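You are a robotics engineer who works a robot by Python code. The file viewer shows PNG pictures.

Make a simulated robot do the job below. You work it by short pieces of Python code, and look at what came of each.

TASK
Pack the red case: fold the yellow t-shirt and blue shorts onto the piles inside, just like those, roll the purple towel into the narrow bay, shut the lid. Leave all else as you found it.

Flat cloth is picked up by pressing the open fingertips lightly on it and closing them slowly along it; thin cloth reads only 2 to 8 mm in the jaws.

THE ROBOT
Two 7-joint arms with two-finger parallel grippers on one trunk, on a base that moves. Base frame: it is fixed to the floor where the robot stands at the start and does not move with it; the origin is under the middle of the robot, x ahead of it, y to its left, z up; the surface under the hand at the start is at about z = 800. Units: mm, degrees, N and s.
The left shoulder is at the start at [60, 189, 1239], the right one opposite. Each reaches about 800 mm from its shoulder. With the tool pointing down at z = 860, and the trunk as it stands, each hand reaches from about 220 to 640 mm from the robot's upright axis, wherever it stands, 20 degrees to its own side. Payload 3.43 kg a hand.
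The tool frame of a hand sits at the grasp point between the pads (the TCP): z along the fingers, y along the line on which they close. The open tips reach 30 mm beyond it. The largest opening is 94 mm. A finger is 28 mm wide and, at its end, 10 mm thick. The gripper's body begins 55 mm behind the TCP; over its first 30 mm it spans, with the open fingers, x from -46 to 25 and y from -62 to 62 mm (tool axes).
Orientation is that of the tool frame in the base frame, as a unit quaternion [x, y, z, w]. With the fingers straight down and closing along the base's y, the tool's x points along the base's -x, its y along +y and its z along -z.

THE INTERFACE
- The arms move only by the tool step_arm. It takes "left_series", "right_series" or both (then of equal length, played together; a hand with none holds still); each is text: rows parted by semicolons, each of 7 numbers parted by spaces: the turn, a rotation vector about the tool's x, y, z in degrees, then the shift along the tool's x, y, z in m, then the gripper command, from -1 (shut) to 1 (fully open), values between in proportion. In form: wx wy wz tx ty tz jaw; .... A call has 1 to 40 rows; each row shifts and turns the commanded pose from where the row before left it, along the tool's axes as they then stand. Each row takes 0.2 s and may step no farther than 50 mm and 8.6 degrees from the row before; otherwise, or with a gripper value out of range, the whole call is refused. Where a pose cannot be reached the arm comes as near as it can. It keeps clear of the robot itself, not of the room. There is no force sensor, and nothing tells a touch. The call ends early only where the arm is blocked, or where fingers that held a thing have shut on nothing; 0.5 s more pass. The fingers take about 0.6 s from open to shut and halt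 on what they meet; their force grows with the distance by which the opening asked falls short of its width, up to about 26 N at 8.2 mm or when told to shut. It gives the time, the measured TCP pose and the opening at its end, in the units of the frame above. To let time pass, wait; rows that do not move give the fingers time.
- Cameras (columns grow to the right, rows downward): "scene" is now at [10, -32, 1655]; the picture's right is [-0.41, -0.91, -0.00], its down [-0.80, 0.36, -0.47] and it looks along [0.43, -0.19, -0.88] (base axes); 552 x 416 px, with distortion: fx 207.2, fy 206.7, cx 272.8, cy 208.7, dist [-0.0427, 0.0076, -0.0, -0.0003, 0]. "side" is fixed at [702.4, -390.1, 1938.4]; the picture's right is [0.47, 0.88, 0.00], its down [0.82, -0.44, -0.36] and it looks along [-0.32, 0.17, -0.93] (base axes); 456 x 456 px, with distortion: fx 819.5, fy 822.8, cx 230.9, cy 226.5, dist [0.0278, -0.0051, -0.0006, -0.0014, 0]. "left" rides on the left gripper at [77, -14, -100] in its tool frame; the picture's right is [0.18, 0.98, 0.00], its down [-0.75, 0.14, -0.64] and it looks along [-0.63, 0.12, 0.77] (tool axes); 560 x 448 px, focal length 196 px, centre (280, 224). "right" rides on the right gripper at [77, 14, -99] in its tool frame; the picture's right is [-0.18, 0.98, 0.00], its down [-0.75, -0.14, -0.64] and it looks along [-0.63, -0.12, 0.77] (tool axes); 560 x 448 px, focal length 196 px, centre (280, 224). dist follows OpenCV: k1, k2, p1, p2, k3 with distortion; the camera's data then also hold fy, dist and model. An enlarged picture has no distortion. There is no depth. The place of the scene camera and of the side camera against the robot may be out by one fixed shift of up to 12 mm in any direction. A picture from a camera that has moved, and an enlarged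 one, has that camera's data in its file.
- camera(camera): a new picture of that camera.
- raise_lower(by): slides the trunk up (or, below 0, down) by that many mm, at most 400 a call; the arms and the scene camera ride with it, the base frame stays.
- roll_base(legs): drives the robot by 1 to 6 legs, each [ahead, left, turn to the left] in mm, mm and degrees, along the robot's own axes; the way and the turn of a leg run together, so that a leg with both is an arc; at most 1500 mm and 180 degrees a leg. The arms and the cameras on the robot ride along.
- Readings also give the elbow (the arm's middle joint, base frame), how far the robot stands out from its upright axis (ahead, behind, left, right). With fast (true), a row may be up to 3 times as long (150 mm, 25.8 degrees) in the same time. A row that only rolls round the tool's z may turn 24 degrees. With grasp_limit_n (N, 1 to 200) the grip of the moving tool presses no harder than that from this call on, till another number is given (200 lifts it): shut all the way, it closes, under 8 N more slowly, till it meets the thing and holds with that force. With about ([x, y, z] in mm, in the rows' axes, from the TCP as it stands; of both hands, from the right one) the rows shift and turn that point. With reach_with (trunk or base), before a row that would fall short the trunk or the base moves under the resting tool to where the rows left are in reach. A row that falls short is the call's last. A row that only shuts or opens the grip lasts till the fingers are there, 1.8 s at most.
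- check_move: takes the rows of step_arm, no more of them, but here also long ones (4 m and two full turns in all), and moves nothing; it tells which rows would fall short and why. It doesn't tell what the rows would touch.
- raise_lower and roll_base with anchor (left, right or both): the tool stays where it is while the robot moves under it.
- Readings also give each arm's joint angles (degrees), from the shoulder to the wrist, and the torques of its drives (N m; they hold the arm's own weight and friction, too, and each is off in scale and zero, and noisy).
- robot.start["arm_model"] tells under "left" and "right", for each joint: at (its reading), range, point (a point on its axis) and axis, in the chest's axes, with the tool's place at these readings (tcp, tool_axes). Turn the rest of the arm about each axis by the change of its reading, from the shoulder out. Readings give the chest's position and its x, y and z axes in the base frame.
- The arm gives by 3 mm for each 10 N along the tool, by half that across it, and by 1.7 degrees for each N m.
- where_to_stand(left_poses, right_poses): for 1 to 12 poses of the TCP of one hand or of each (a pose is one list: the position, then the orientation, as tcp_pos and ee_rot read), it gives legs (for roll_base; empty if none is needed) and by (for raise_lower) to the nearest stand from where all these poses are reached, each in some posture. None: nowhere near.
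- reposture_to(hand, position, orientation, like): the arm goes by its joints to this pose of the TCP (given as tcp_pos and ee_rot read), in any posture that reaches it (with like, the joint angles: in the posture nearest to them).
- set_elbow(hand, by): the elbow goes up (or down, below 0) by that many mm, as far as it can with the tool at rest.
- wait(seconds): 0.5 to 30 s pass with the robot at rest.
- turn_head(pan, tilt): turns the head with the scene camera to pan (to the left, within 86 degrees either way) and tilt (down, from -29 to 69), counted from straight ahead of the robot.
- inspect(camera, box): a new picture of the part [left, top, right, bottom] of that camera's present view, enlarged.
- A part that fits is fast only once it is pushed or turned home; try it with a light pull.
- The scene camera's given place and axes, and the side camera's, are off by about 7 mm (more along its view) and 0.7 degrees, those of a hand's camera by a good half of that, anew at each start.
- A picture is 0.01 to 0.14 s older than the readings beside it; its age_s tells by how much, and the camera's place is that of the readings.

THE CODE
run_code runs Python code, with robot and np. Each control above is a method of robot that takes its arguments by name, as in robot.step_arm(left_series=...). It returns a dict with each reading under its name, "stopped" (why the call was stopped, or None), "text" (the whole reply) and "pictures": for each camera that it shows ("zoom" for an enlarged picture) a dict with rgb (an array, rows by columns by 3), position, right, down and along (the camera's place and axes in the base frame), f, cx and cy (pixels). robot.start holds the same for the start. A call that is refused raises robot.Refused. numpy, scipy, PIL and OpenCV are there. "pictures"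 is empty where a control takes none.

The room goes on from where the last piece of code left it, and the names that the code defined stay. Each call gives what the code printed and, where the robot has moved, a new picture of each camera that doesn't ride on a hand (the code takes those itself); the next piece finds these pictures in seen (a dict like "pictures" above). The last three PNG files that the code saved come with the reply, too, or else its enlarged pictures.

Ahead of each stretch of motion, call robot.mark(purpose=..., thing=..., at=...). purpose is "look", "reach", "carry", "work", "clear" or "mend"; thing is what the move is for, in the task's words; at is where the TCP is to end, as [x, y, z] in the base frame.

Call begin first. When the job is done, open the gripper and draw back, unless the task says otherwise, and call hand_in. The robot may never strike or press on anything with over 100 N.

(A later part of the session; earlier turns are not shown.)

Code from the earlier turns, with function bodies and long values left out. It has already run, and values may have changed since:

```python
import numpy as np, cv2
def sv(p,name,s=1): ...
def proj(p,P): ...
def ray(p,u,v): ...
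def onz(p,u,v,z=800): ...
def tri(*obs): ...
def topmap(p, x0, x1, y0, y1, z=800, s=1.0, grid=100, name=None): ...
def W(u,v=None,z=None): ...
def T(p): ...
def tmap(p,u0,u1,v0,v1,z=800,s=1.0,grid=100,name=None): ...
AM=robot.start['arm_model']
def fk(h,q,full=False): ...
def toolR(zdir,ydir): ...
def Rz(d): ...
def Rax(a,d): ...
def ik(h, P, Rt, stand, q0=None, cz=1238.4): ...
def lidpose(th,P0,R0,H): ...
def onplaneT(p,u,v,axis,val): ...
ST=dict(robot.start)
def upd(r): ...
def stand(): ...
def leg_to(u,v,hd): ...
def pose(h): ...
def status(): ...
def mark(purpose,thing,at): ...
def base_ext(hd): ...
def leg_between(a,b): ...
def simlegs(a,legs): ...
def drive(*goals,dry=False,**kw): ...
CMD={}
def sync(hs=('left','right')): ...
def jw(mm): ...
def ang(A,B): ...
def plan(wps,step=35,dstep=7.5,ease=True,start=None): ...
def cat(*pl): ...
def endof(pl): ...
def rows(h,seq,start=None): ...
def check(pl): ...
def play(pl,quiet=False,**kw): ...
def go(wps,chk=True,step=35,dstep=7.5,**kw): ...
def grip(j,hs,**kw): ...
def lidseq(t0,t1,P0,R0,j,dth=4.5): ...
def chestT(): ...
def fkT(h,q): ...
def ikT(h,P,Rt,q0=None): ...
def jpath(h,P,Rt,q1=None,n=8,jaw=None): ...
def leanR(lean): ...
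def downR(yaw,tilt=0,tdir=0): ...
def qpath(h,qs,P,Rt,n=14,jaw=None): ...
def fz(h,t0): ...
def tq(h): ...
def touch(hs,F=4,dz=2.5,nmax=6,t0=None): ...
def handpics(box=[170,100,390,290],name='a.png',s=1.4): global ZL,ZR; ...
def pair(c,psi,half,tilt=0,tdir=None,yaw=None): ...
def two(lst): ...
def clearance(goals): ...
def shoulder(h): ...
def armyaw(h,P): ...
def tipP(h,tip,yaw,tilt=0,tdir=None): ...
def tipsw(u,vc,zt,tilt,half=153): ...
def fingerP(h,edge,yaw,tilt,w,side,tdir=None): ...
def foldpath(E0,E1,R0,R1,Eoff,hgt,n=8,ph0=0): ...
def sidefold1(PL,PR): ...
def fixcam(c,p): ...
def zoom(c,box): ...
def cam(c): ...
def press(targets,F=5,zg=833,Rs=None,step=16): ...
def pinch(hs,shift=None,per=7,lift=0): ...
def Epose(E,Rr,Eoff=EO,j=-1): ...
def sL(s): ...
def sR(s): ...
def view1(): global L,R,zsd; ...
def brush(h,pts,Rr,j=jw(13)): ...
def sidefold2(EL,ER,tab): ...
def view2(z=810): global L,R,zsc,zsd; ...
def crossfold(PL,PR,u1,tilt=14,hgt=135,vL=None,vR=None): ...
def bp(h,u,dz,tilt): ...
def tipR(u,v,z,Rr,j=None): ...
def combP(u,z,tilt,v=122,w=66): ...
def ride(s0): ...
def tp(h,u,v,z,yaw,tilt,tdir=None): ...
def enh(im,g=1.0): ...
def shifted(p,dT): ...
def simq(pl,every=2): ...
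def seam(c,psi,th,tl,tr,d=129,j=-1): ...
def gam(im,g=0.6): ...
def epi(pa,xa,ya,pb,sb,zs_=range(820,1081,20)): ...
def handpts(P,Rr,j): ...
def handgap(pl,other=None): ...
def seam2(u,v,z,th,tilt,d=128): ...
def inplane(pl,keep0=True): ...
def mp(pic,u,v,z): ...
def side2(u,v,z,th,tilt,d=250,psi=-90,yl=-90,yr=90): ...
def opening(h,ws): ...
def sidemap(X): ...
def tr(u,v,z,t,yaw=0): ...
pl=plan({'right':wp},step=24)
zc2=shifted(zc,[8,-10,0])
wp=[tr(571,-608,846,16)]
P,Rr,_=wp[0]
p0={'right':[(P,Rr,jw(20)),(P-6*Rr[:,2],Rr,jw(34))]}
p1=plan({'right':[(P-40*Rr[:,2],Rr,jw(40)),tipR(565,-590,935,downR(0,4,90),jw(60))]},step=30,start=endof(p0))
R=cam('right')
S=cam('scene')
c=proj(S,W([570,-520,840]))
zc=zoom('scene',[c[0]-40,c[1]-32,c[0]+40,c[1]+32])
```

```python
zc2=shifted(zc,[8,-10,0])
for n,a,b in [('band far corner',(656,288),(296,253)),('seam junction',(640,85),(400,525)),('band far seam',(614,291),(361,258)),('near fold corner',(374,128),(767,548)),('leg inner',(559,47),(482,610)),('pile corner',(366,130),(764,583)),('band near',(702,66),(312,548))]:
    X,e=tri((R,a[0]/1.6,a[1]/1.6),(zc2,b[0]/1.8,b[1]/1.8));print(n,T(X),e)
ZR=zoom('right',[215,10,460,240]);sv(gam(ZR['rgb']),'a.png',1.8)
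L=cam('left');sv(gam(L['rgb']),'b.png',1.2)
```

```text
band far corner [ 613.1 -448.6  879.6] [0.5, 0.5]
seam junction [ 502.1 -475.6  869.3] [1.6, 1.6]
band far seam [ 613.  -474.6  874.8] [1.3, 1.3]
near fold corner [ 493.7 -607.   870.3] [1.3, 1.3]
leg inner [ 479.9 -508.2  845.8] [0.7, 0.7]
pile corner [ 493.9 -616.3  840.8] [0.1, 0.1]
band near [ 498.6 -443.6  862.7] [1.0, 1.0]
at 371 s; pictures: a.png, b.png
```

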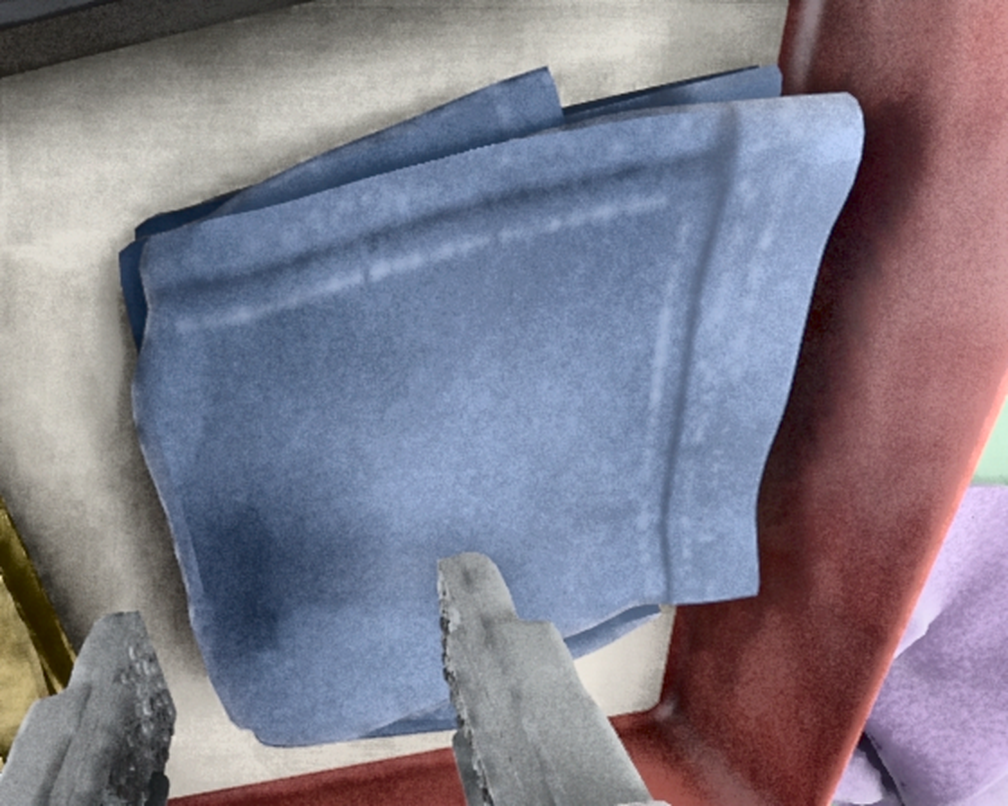

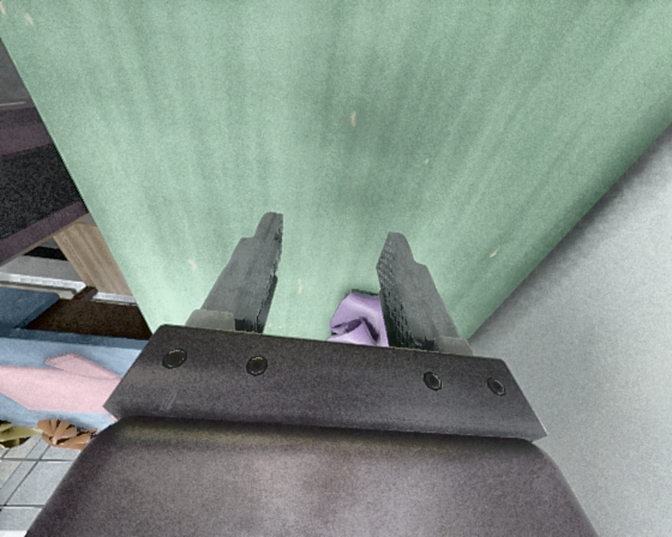

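```python
S=cam('scene');c=proj(S,W([740,-300,820]))
zc=zoom('scene',[c[0]-35,c[1]-27,c[0]+35,c[1]+27]);sv(gam(zc['rgb']),'a.png',1.9)
zs=zoom('side',[0,400,200,456]);sv(gam(zs['rgb']),'b.png',2)
ZR=zoom('right',[420,110,560,260]);sv(gam(ZR['rgb']),'c.png',1.8)
```

```text
at 371 s; pictures: a.png, b.png, c.png
```

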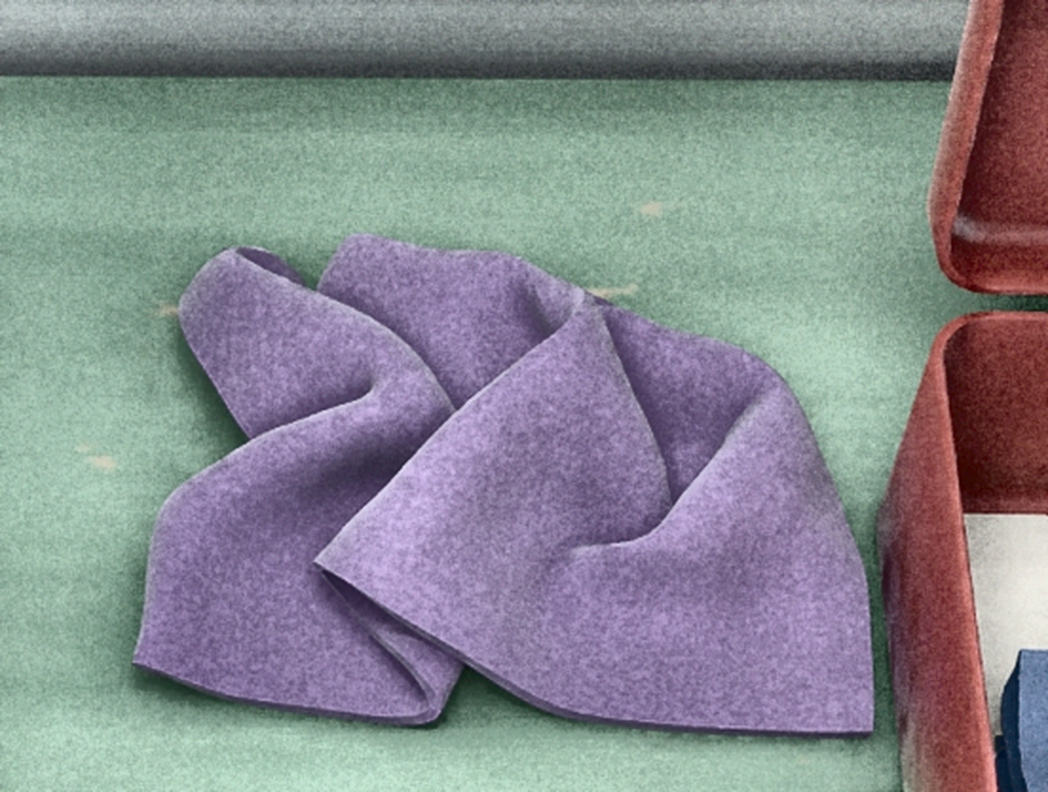

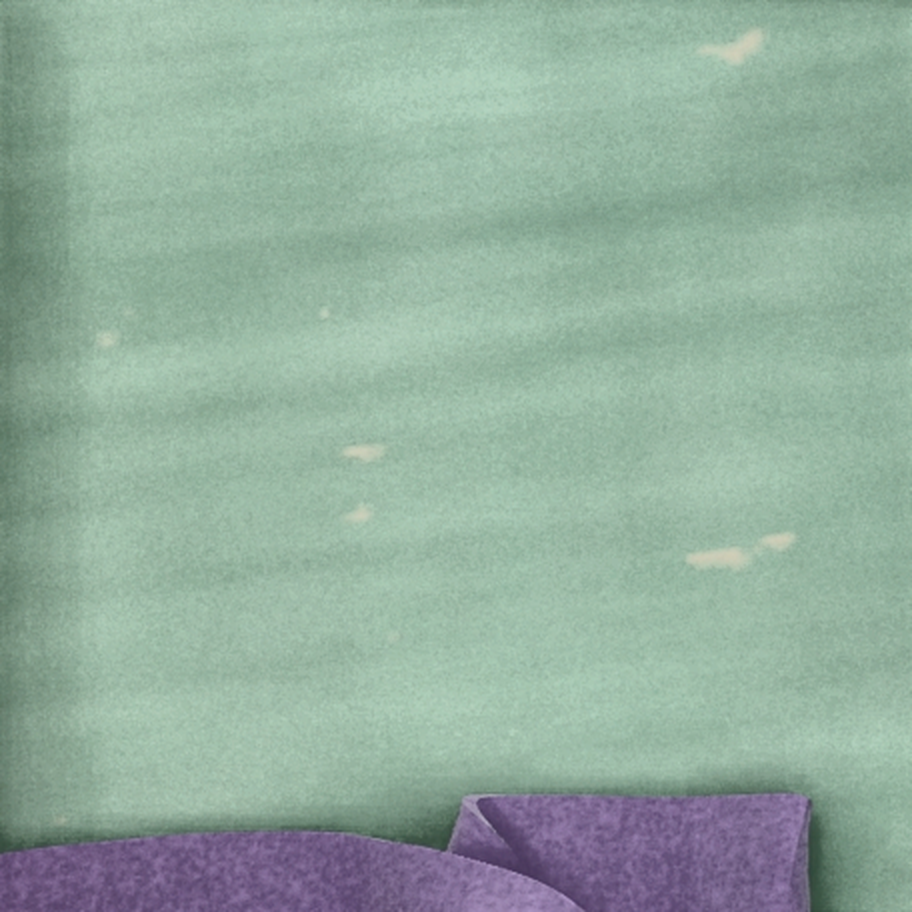

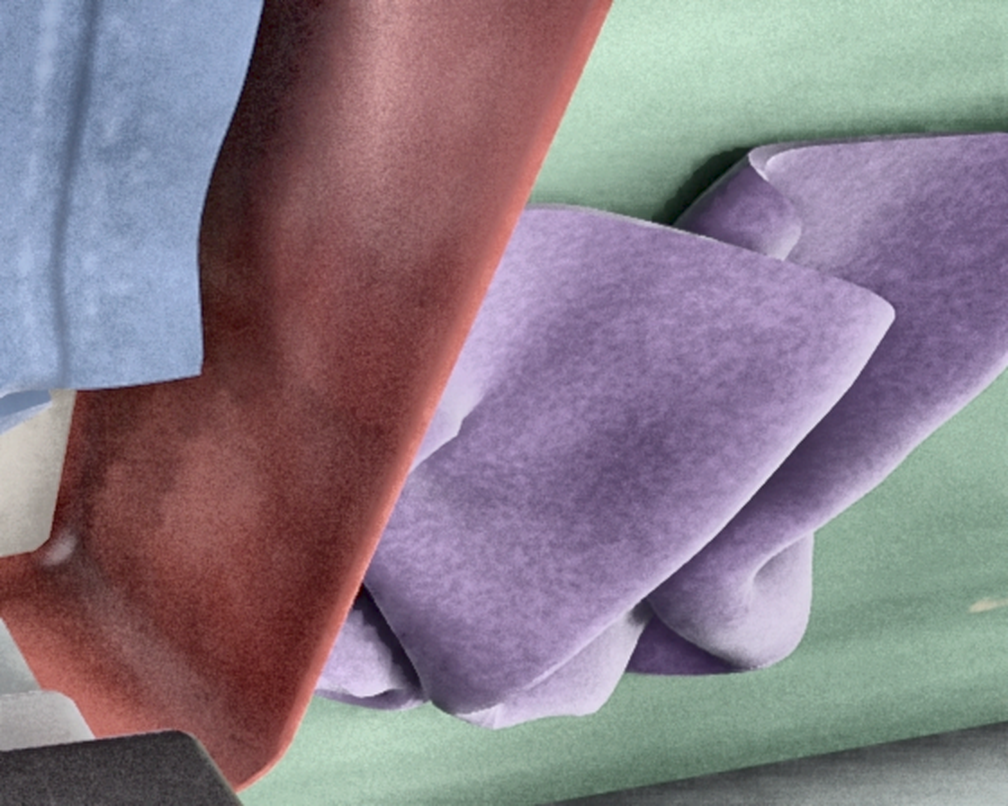

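```python
RRt=downR(90,12,-90)
wl=[(*tp('left',620,-100,930,-92,2),jw(50)),(*tp('left',645,-175,880,-97,3),jw(44))]
wr=[tipR(585,-490,950,downR(45,4,-90),jw(50)),tipR(628,-388,900,RRt,jw(44))]
pl=plan({'left':wl,'right':wr},step=35,dstep=8.2);print(handgap(pl))
mark('reach','purple towel',wr[-1][0])
if check(pl):
    play(pl)
    L=cam('left');R=cam('right');sv(np.hstack([gam(L['rgb']),gam(R['rgb'])]),'a.png',1.5)
    sv(np.hstack([gam(tmap(L,560,760,-300,-100,807,3,50)),gam(tmap(R,560,760,-470,-270,807,3,50))]),'b.png')
```

```text
[454, 414, 376, 340, 306, 274, 243, 213, 179, 146, 113, 81, 72]
13 rows: every row is in reach
left at [ 644.6 -174.4  910.1] err [1.1 0.1 0.1] ang 0.3 w 43.9 q [-18.2, 69.4, 1.4, 72.9, -0.1, 33.5, -78.8] t 374.2
right at [ 627.6 -382.8  929. ] err [-0.4 -1.1 -0.3] ang 0.2 w 44.6 q [-6.5, 54.3, 20.9, 71.5, -20.1, 36.5, -66.8] t 374.2
at 374 s; pictures: scene, side, a.png, b.png
```

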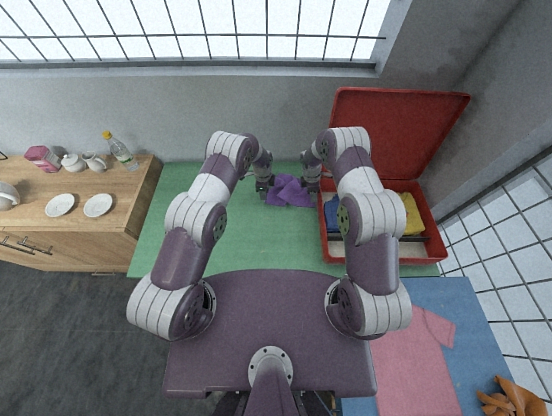

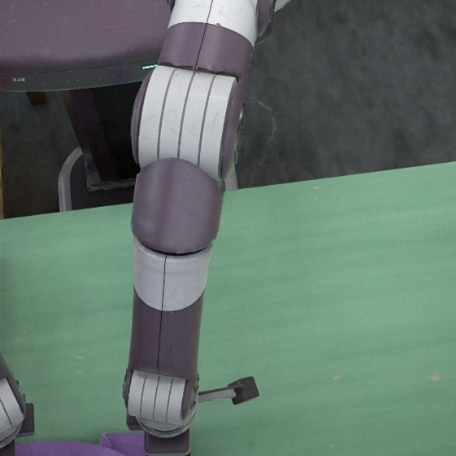

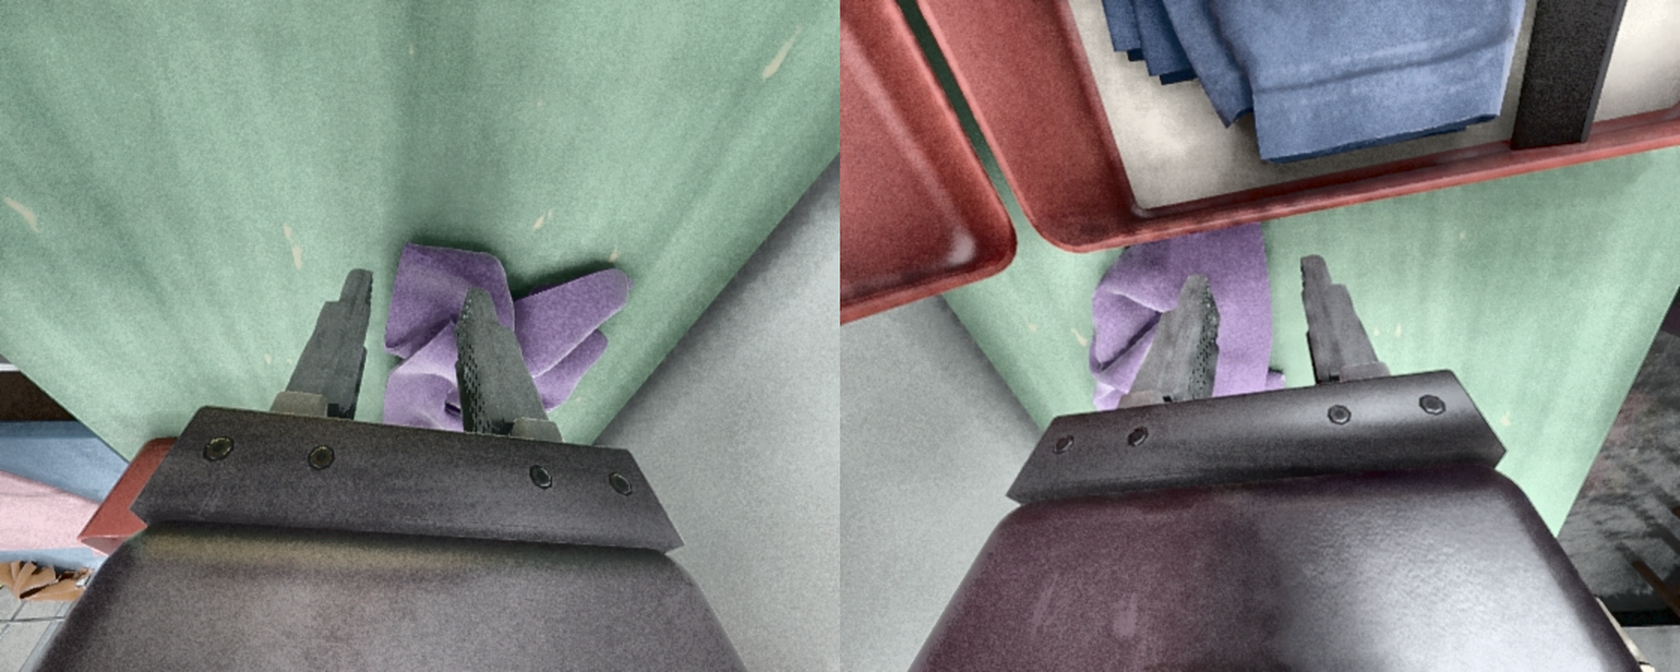

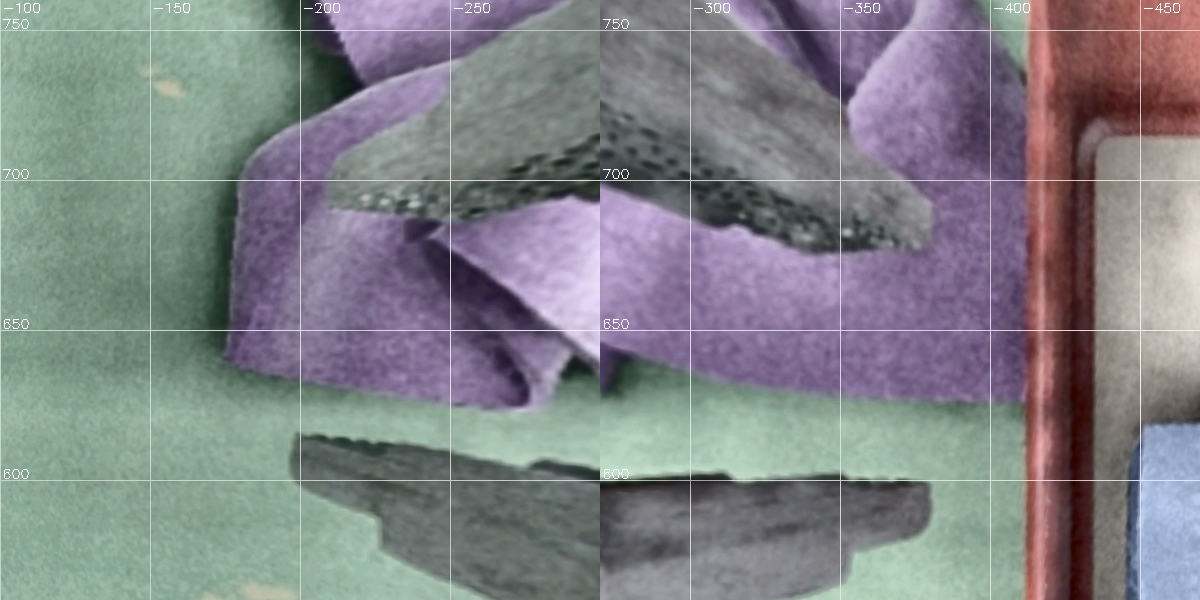

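```python
mark('reach','purple towel',[641,-393,838])
RLt=tp('left',650,-191,805,-98,2)[1]
go({'left':[([649,-189,868],RLt,jw(42))],'right':[([640,-388,874],RRt,jw(42))]},step=25,quiet=True)
press({'left':(650,-190),'right':(641,-393)},F=5,zg={'left':836,'right':839})
pinch(['left','right'],per=10)
ZL=zoom('left',[170,110,390,290]);ZR=zoom('right',[170,110,390,290]);sv(np.hstack([gam(ZL['rgb']),gam(ZR['rgb'])]),'a.png',1.4)
```

```text
4 rows: every row is in reach
{'left': 'cmd 836.0 err 0.1 F 0.6', 'right': 'cmd 839.0 err -0.2 F 1.8'}
{'left': 'cmd 833.1 err 1.2 F 3.3', 'right': 'cmd 836.0 err 1.8 F 4.8'}
{'left': 'cmd 831.3 err 2.4 F 5.0', 'right': 'cmd 834.5 err 3.0 F 7.7'}
left at [ 652.2 -190.1  834. ] err [ 2.2 -0.1  2.7] ang 0.2 w 7.3 q [-19.5, 85.2, -0.3, 57.1, -0.2, 35.9, -78.7] t 383.8
right at [ 641.3 -393.6  837.5] err [ 0.3 -0.6  3. ] ang 0.5 w 4.6 q [-5.0, 71.8, 18.8, 57.8, -21.4, 34.1, -66.5] t 383.8
at 384 s; pictures: scene, side, a.png
```

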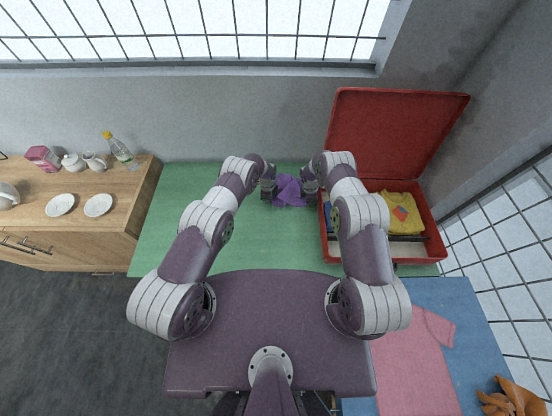

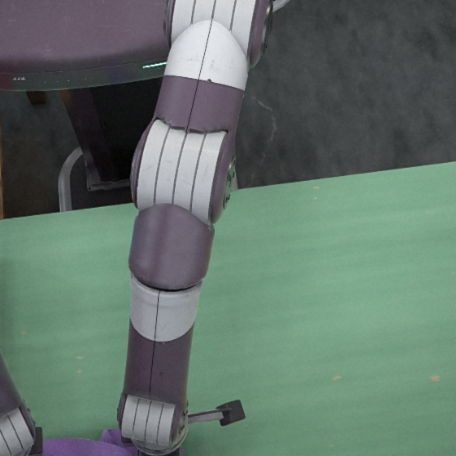

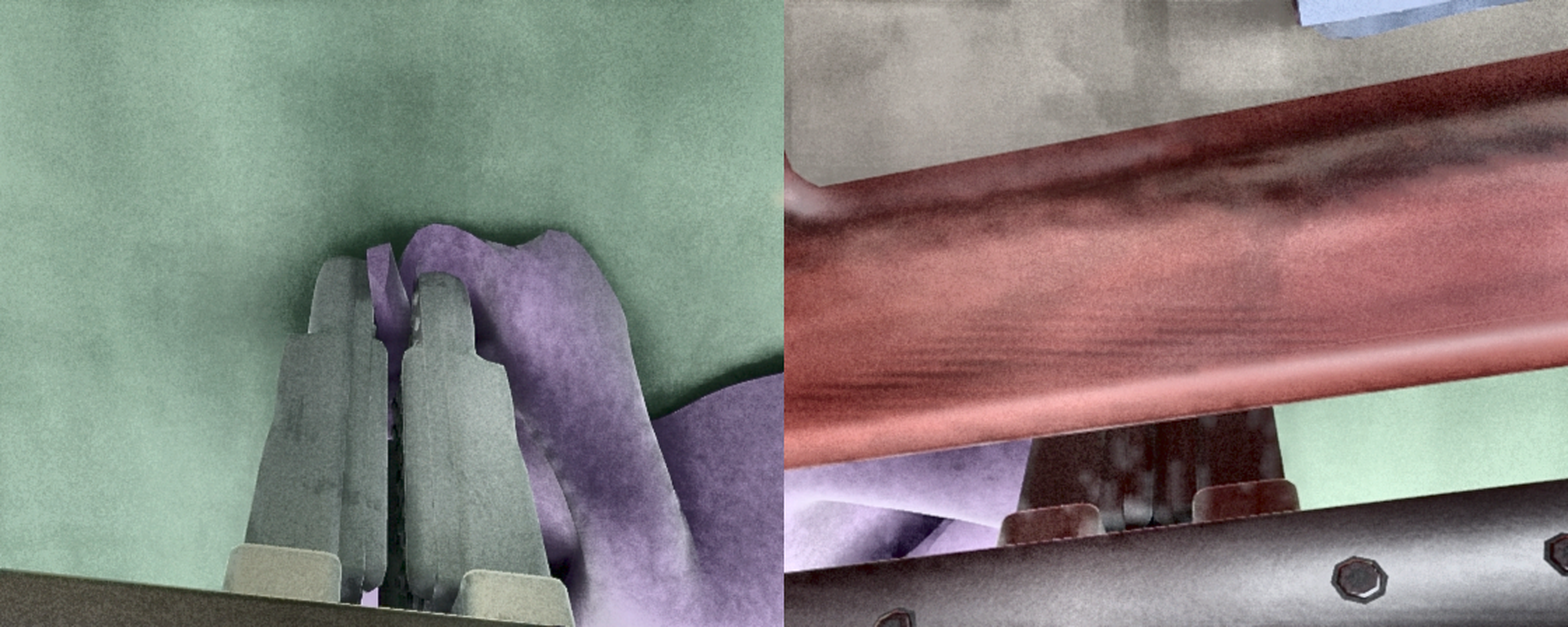

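```python
wl=[(*tp('left',645,-180,880,-95,3),-1),(*tp('left',615,-80,1030,-90,14),-1),(*tp('left',590,0,1160,-90,28),-1)]
wr=[tipR(638,-392,882,downR(90,11,-90),-1),(*tp('right',615,-350,1030,90,14),-1),(*tp('right',590,-320,1160,90,28),-1)]
pl=plan({'left':wl,'right':wr},step=35)
mark('work','purple towel',wl[-1][0])
if check(pl):
    play(pl)
    S=cam('scene');c=proj(S,W([590,-160,1020]))
    zc=zoom('scene',[c[0]-80,c[1]-64,c[0]+80,c[1]+64]);sv(gam(zc['rgb']),'b.png',1.8)
    L=cam('left');R=cam('right');sv(np.hstack([gam(L['rgb']),gam(R['rgb'])]),'a.png',1.5)
```

```text
14 rows: every row is in reach
left at [ 575.8   -0.1 1186.6] err [-0.1  0.5  0.1] ang 0.2 w 6.9 q [2.3, 10.1, 6.3, 119.0, 0.4, 16.7, -93.0] t 387.7
right at [ 576.4 -323.  1186.5] err [ 0.3 -0.6  0. ] ang 0.4 w 4.6 q [-9.6, 2.4, 22.1, 108.4, 0.4, 19.4, -80.7] t 387.7
at 389 s; pictures: scene, side, b.png, a.png
```

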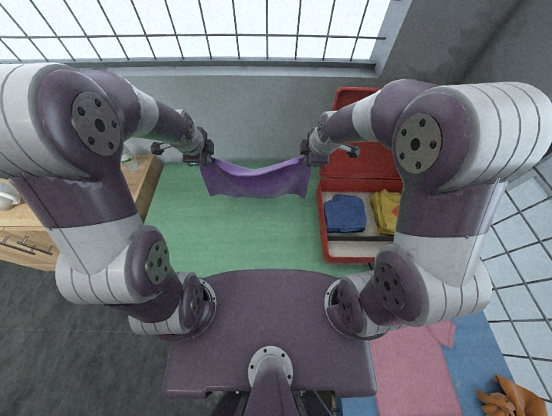

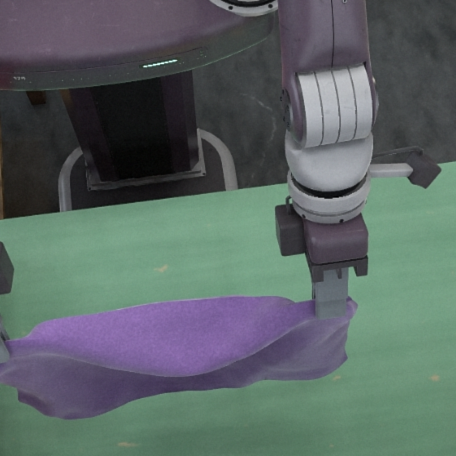

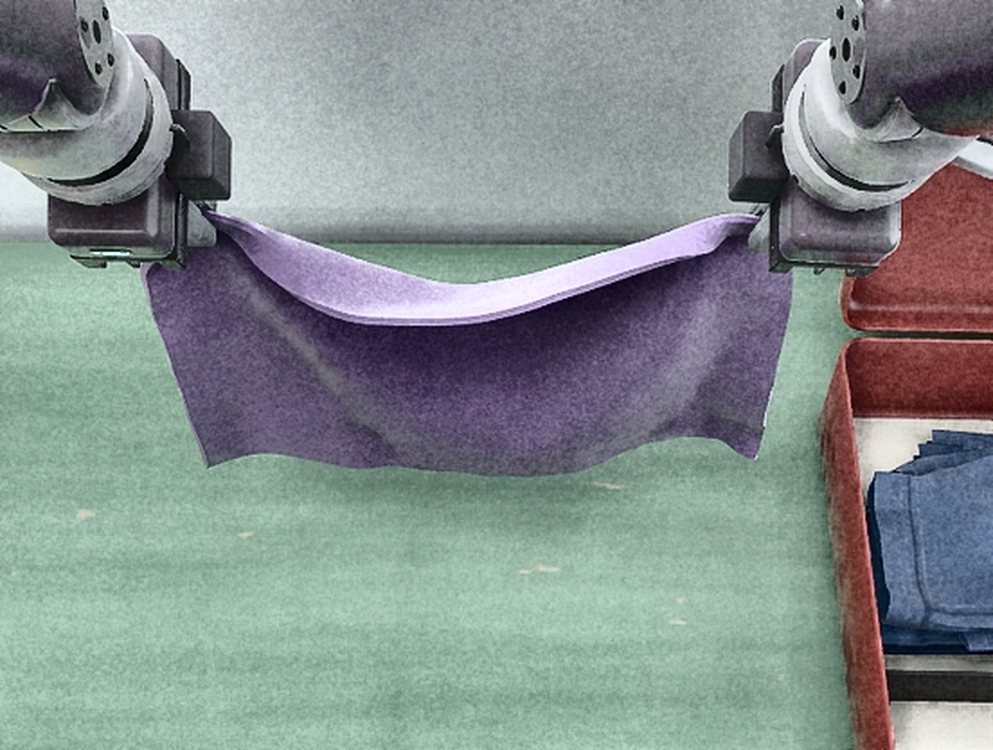

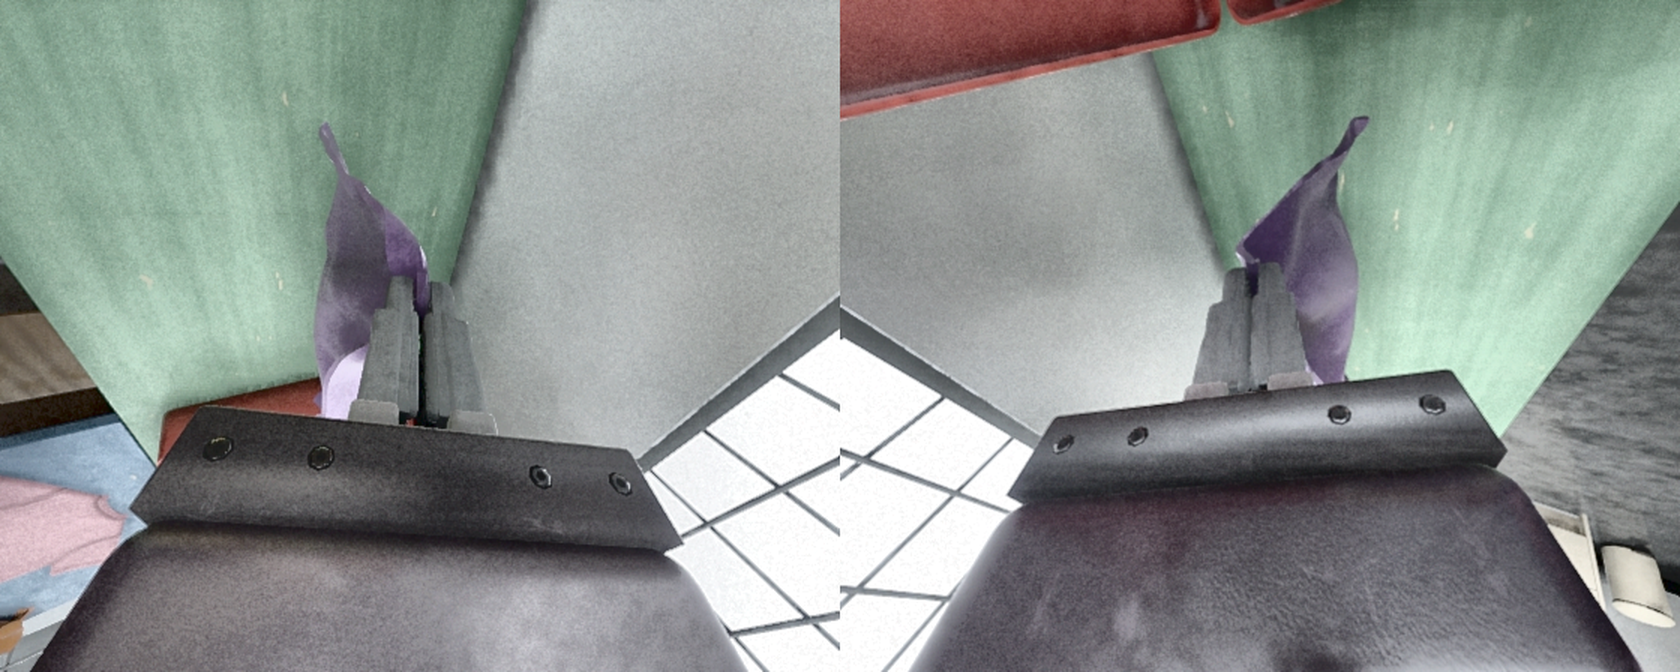

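```python
zc2=shifted(zc,[8,-10,0]);D=shifted(cam('side'),[-5,3,0])
for n,obs in [('left bottom',[(L,325/1.5,124/1.5),(zc2,208/1.8,467/1.8)]),('right bottom',[(R,(1360-840)/1.5,118/1.5),(zc2,756/1.8,459/1.8)]),('top mid',[(zc2,420/1.8,325/1.8),(D,215,296)]),('left top',[(zc2,143/1.8,268/1.8),(D,357,305)])]:
    X,e=tri(*obs);print(n,T(X),e)
```

```text
left bottom [600.5  49.6 914.2] [5.3, 5.3]
right bottom [ 591.4 -345.7  936.3] [1.9, 1.9]
top mid [ 553.3 -118.5 1129.7] [11.5, 11.5]
left top [ 584.7   30.1 1142. ] [2.6, 2.6]
at 391 s; pictures: none, as the robot has not moved
```

```python
def tw(c,psi,tl,tr_,d=350):
    e=Rz(psi)@[1,0,0];c=np.array(c,float)
    return (*tipP('left',c-e*d/2,psi,tl),-1),(*tipP('right',c+e*d/2,psi+180,tr_),-1)
dd=Rz(-102)@[1,0,0];E=np.array([557,-202,0.])
def lp(back,z): return E-dd*back+[0,0,z]
wps=two([tw([595,-70,1120],-55,20,38,340),tw(lp(250,1062),-14,14,48),tw(lp(225,1025),-12,12,46),tw(lp(120,920),-12,8,34),tw(lp(35,842),-12,4,22),tw(lp(0,818),-12,3,19)])
pl=inplane(plan(wps,step=32))
check(pl);print(handgap(pl));simq(pl,3)
def armpts(h,q):
    c,Rc=chestT();pts=[np.array(p,float) for p in AM[h]['point']]+[np.array(AM[h]['tcp'],float)];ax=[np.array(a,float) for a in AM[h]['axis']]
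    for i in range(7):
        Rr=Rax(ax[i],q[i]-AM[h]['at'][i])
        for k in range(i+1,8): pts[k]=pts[i]+Rr@(pts[k]-pts[i])
        for k in range(i+1,7): ax[k]=Rr@ax[k]
    P=np.array([c+Rc@p for p in pts[1:]])
    return np.vstack([np.linspace(P[i],P[i+1],8) for i in range(len(P)-1)])
def armgap(pl):
    q={h:np.array(ST[h+'_joint angles']) for h in('left','right')};out=[]
    for i in range(len(next(iter(pl.values())))):
        for h in pl: q[h]=ikT(h,pl[h][i][0],pl[h][i][1],q[h])[0]
        A,B=armpts('left',q['left']),armpts('right',q['right']);out.append(int(np.linalg.norm(A[:,None]-B[None],axis=2).min()))
    return out
print(armgap(pl))
```

```text
25 rows: every row is in reach
[212, 215, 219, 222, 222, 217, 211, 205, 197, 189, 184, 180, 179, 177, 174, 174, 175, 177, 179, 182, 186, 191, 196, 200, 201]
left 0 [ 565.    9. 1183.] [  3.   9.   7. 120.  -1.  16. -89.] 0.0
left 3 [ 507.   56. 1159.] [ 11.   5.   9. 129.  -1.  15. -75.] 0.0
left 6 [ 472.   72. 1138.] [ 15.   4.  11. 132.  -1.  14. -61.] 0.0
left 9 [ 453.   79. 1123.] [ 17.   4.  13. 135.  -1.  12. -50.] 0.0
left 12 [ 433.   82. 1093.] [ 19.   6.  16. 136.  -1.   8. -33.] 0.0
left 15 [ 421.   25. 1023.] [  8.  17.  22. 136.   1.  -6. -22.] 0.0
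left 18 [408. -41. 957.] [ -6.  29.  30. 130.   0. -17.  -6.] 0.0
left 21 [ 396. -108.  891.] [-21.  42.  32. 119.   0. -19.   9.] 0.0
left 24 [ 385. -165.  848.] [-33.  51.  31. 110.   0. -15.  21.] 0.0
right 0 [ 588. -313. 1182.] [-10.   5.  22. 106.   1.  17. -84.] 0.0
right 3 [ 652. -248. 1156.] [ -16.   18.   23.   94.    1.   10. -100.] 0.0
right 6 [ 698. -171. 1132.] [ -22.   31.   21.   80.    2.    7. -113.] 0.0
right 9 [ 734.  -86. 1116.] [ -28.   46.   15.   64.    1.   11. -120.] 0.0
right 12 [ 760.  -12. 1084.] [ -32.   65.    8.   45.    1.   14. -134.] 0.0
right 15 [ 752.  -53. 1015.] [ -30.   67.   12.   48.    1.   11. -139.] 0.0
right 18 [ 739. -121.  952.] [ -25.   67.   15.   52.    1.   10. -144.] 0.0
right 21 [ 728. -186.  888.] [ -20.   74.   14.   49.    1.   17. -149.] 0.0
right 24 [ 719. -241.  846.] [ -15.   80.   13.   46.    0.   21. -153.] 0.0
[322, 325, 331, 335, 334, 327, 317, 307, 297, 287, 277, 268, 264, 259, 252, 247, 240, 230, 219, 205, 189, 172, 156, 143, 139]
at 391 s; pictures: scene, side
```

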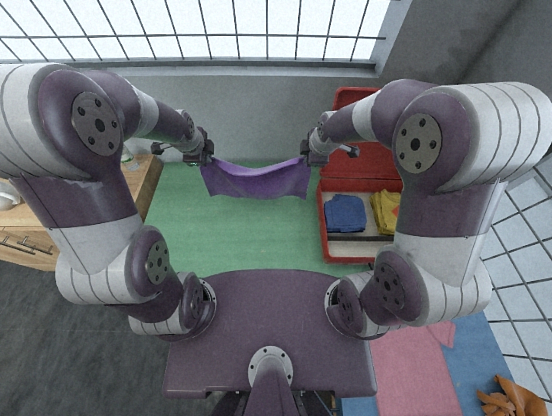

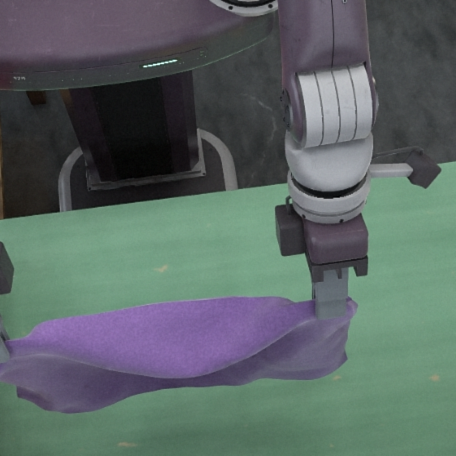

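```python
E=np.array([556,-172,0.])
wps=two([tw([595,-55,1125],-55,20,40,345),tw(lp(250,1068),-14,14,52,356),tw(lp(225,1028),-12,12,50,356),tw(lp(120,922),-12,8,37,356),tw(lp(35,843),-12,4,24,356),tw(lp(0,819),-12,3,21,356)])
pl=inplane(plan(wps,step=32));print(armgap(pl)[-4:])
mark('work','purple towel',pl['left'][-1][0])
if check(pl):
    play(pl)
    S=cam('scene');zc=zoom('scene',[180,150,340,280]);zc2=shifted(zc,[8,-10,0]);sv(gam(tmap(zc2,300,860,-280,200,805,1.6,50)),'b.png')
    D=shifted(cam('side'),[-5,3,0]);sv(gam(tmap(D,300,860,-280,200,805,1.6,50)),'a.png')
```

```text
[186, 169, 153, 148]
26 rows: every row is in reach
left at [ 380.5 -134.1  848.8] err [ 0.   0.1 -0.2] ang 0.2 w 6.6 q [-28.2, 45.6, 40.1, 109.2, 0.5, -17.8, 15.6] t 397.1
right at [ 718.7 -212.6  846.5] err [-1.2 -0.3 -0.5] ang 0.4 w 4.3 q [-17.9, 80.5, 9.6, 50.7, 0.4, 18.3, -150.4] t 397.1
at 397 s; pictures: scene, side, b.png, a.png
```

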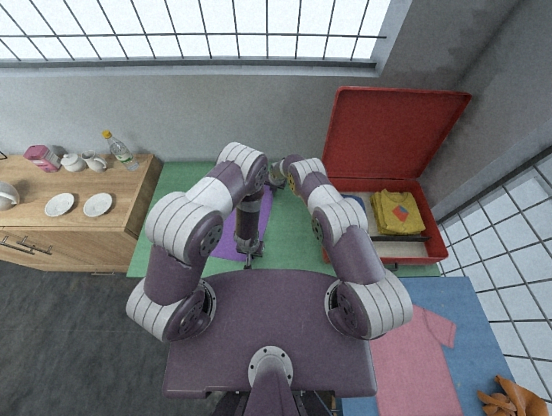

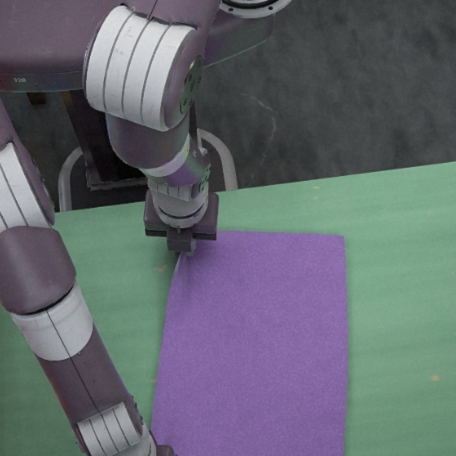

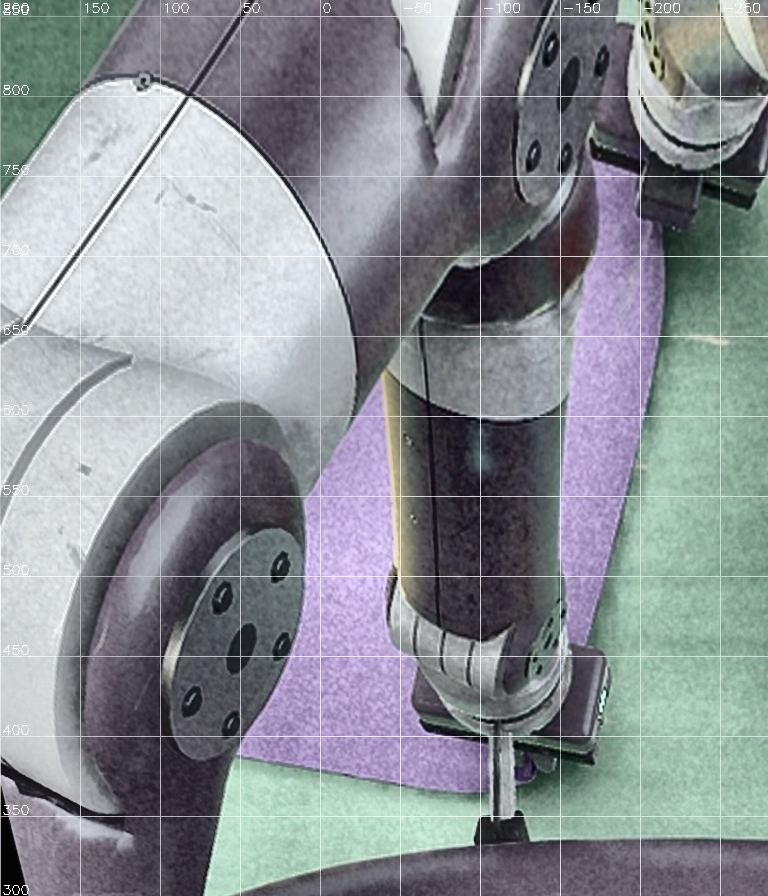

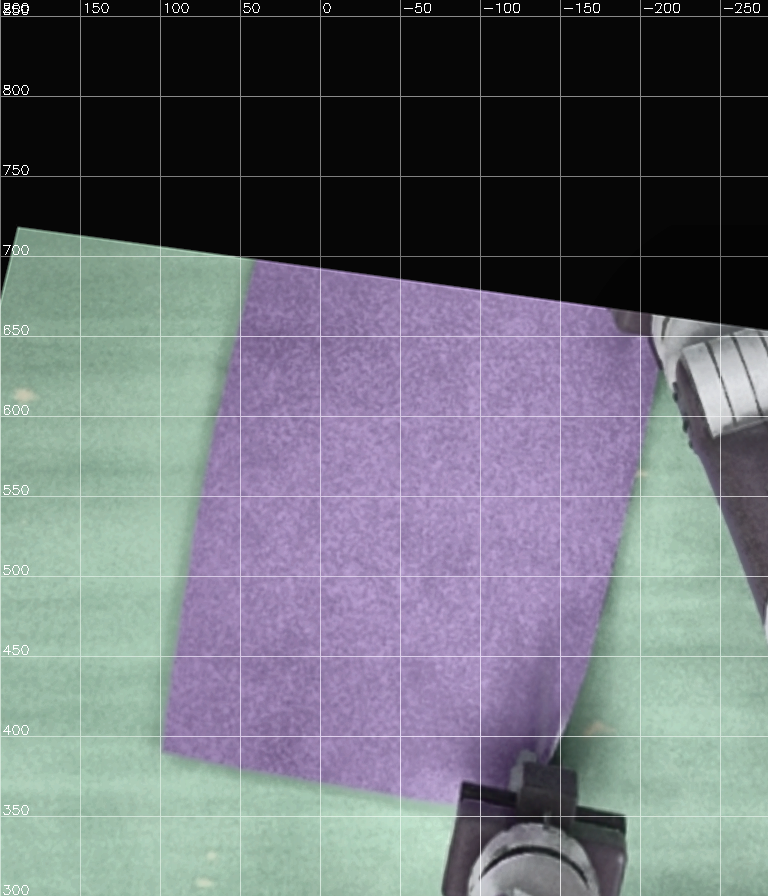

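```python
p0={h:[(CMD[h][0]+[0,0,-2],CMD[h][1],jw(18)),(CMD[h][0]+dd*8+[0,0,-1],CMD[h][1],jw(32)),(CMD[h][0]+dd*20+[0,0,6],CMD[h][1],jw(36))] for h in('left','right')}
p1=inplane(plan({'left':[(*tp('left',385,-150,860,-18,3),jw(40)),(*tp('left',440,-120,890,-55,2),jw(42)),(*tp('left',508,-105,885,-90,0),jw(42))],
 'right':[(*tp('right',715,-250,865,162,20),jw(40)),(*tp('right',620,-300,905,126,8),jw(42)),(*tp('right',508,-305,885,90,0),jw(42))]},step=35,dstep=8,start=endof(p0)))
pl=cat(p0,p1);print(handgap(pl),armgap(pl))
mark('clear','purple towel',p1['right'][-1][0])
if check(pl):
    play(pl);print(clearance([(-22,42,-11)]))
    mark('reach','purple towel',[395,60,915])
    drive((-22,42,-11));sync()
    S=cam('scene');zc=zoom('scene',[200,140,350,260]);zc2=shifted(zc,[8,-10,0]);sv(gam(tmap(zc2,300,860,-280,200,805,1.6,50)),'b.png')
    D=shifted(cam('side'),[-5,3,0]);sv(gam(tmap(D,300,860,-280,200,805,1.6,50)),'a.png')
    L=cam('left');R=cam('right');sv(np.hstack([gam(tmap(L,300,500,-50,150,805,3,50)),gam(tmap(R,280,480,-230,-30,805,3,50))]),'c.png')
```

```text
[202, 202, 202, 200, 196, 186, 172, 158, 143, 127, 111, 98, 88, 84, 83] [153, 150, 147, 153, 168, 182, 195, 207, 215, 219, 220, 213, 204, 199, 199]
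15 rows: every row is in reach
left at [ 508.  -104.6  915.2] err [-0.   0.4  0.2] ang 0.3 w 40.3 q [-14.2, 49.7, 12.6, 107.6, 0.6, 10.1, -76.7] t 400.8
right at [ 506.8 -305.5  915.5] err [-1.2 -0.5  0.5] ang 0.3 w 40.6 q [-14.3, 41.1, 28.7, 97.9, 0.9, 12.5, -76.2] t 400.8
{'left leg': 156, 'blue leg': 59}
('umax 325 vmin -408 vmax 276', array([-22.,  42.]), -11.000000000000005)
t 402.9 stand [-24.9  39.4 -10.6] chest z 1235.9
left [398.   61.5 914.7] z [-0.0, 0.0, -1.0] y [0.98, -0.19, -0.0] w 40.3 q [-14.2, 49.8, 12.6, 107.6, 0.6, 10.1, -76.7]
right [ 359.4 -135.4  914.7] z [-0.0, 0.0, -1.0] y [-0.98, 0.19, 0.0] w 40.6 q [-14.4, 41.2, 28.6, 97.7, -0.1, 12.6, -75.3]
at 403 s; pictures: scene, side, b.png, a.png, c.png
```

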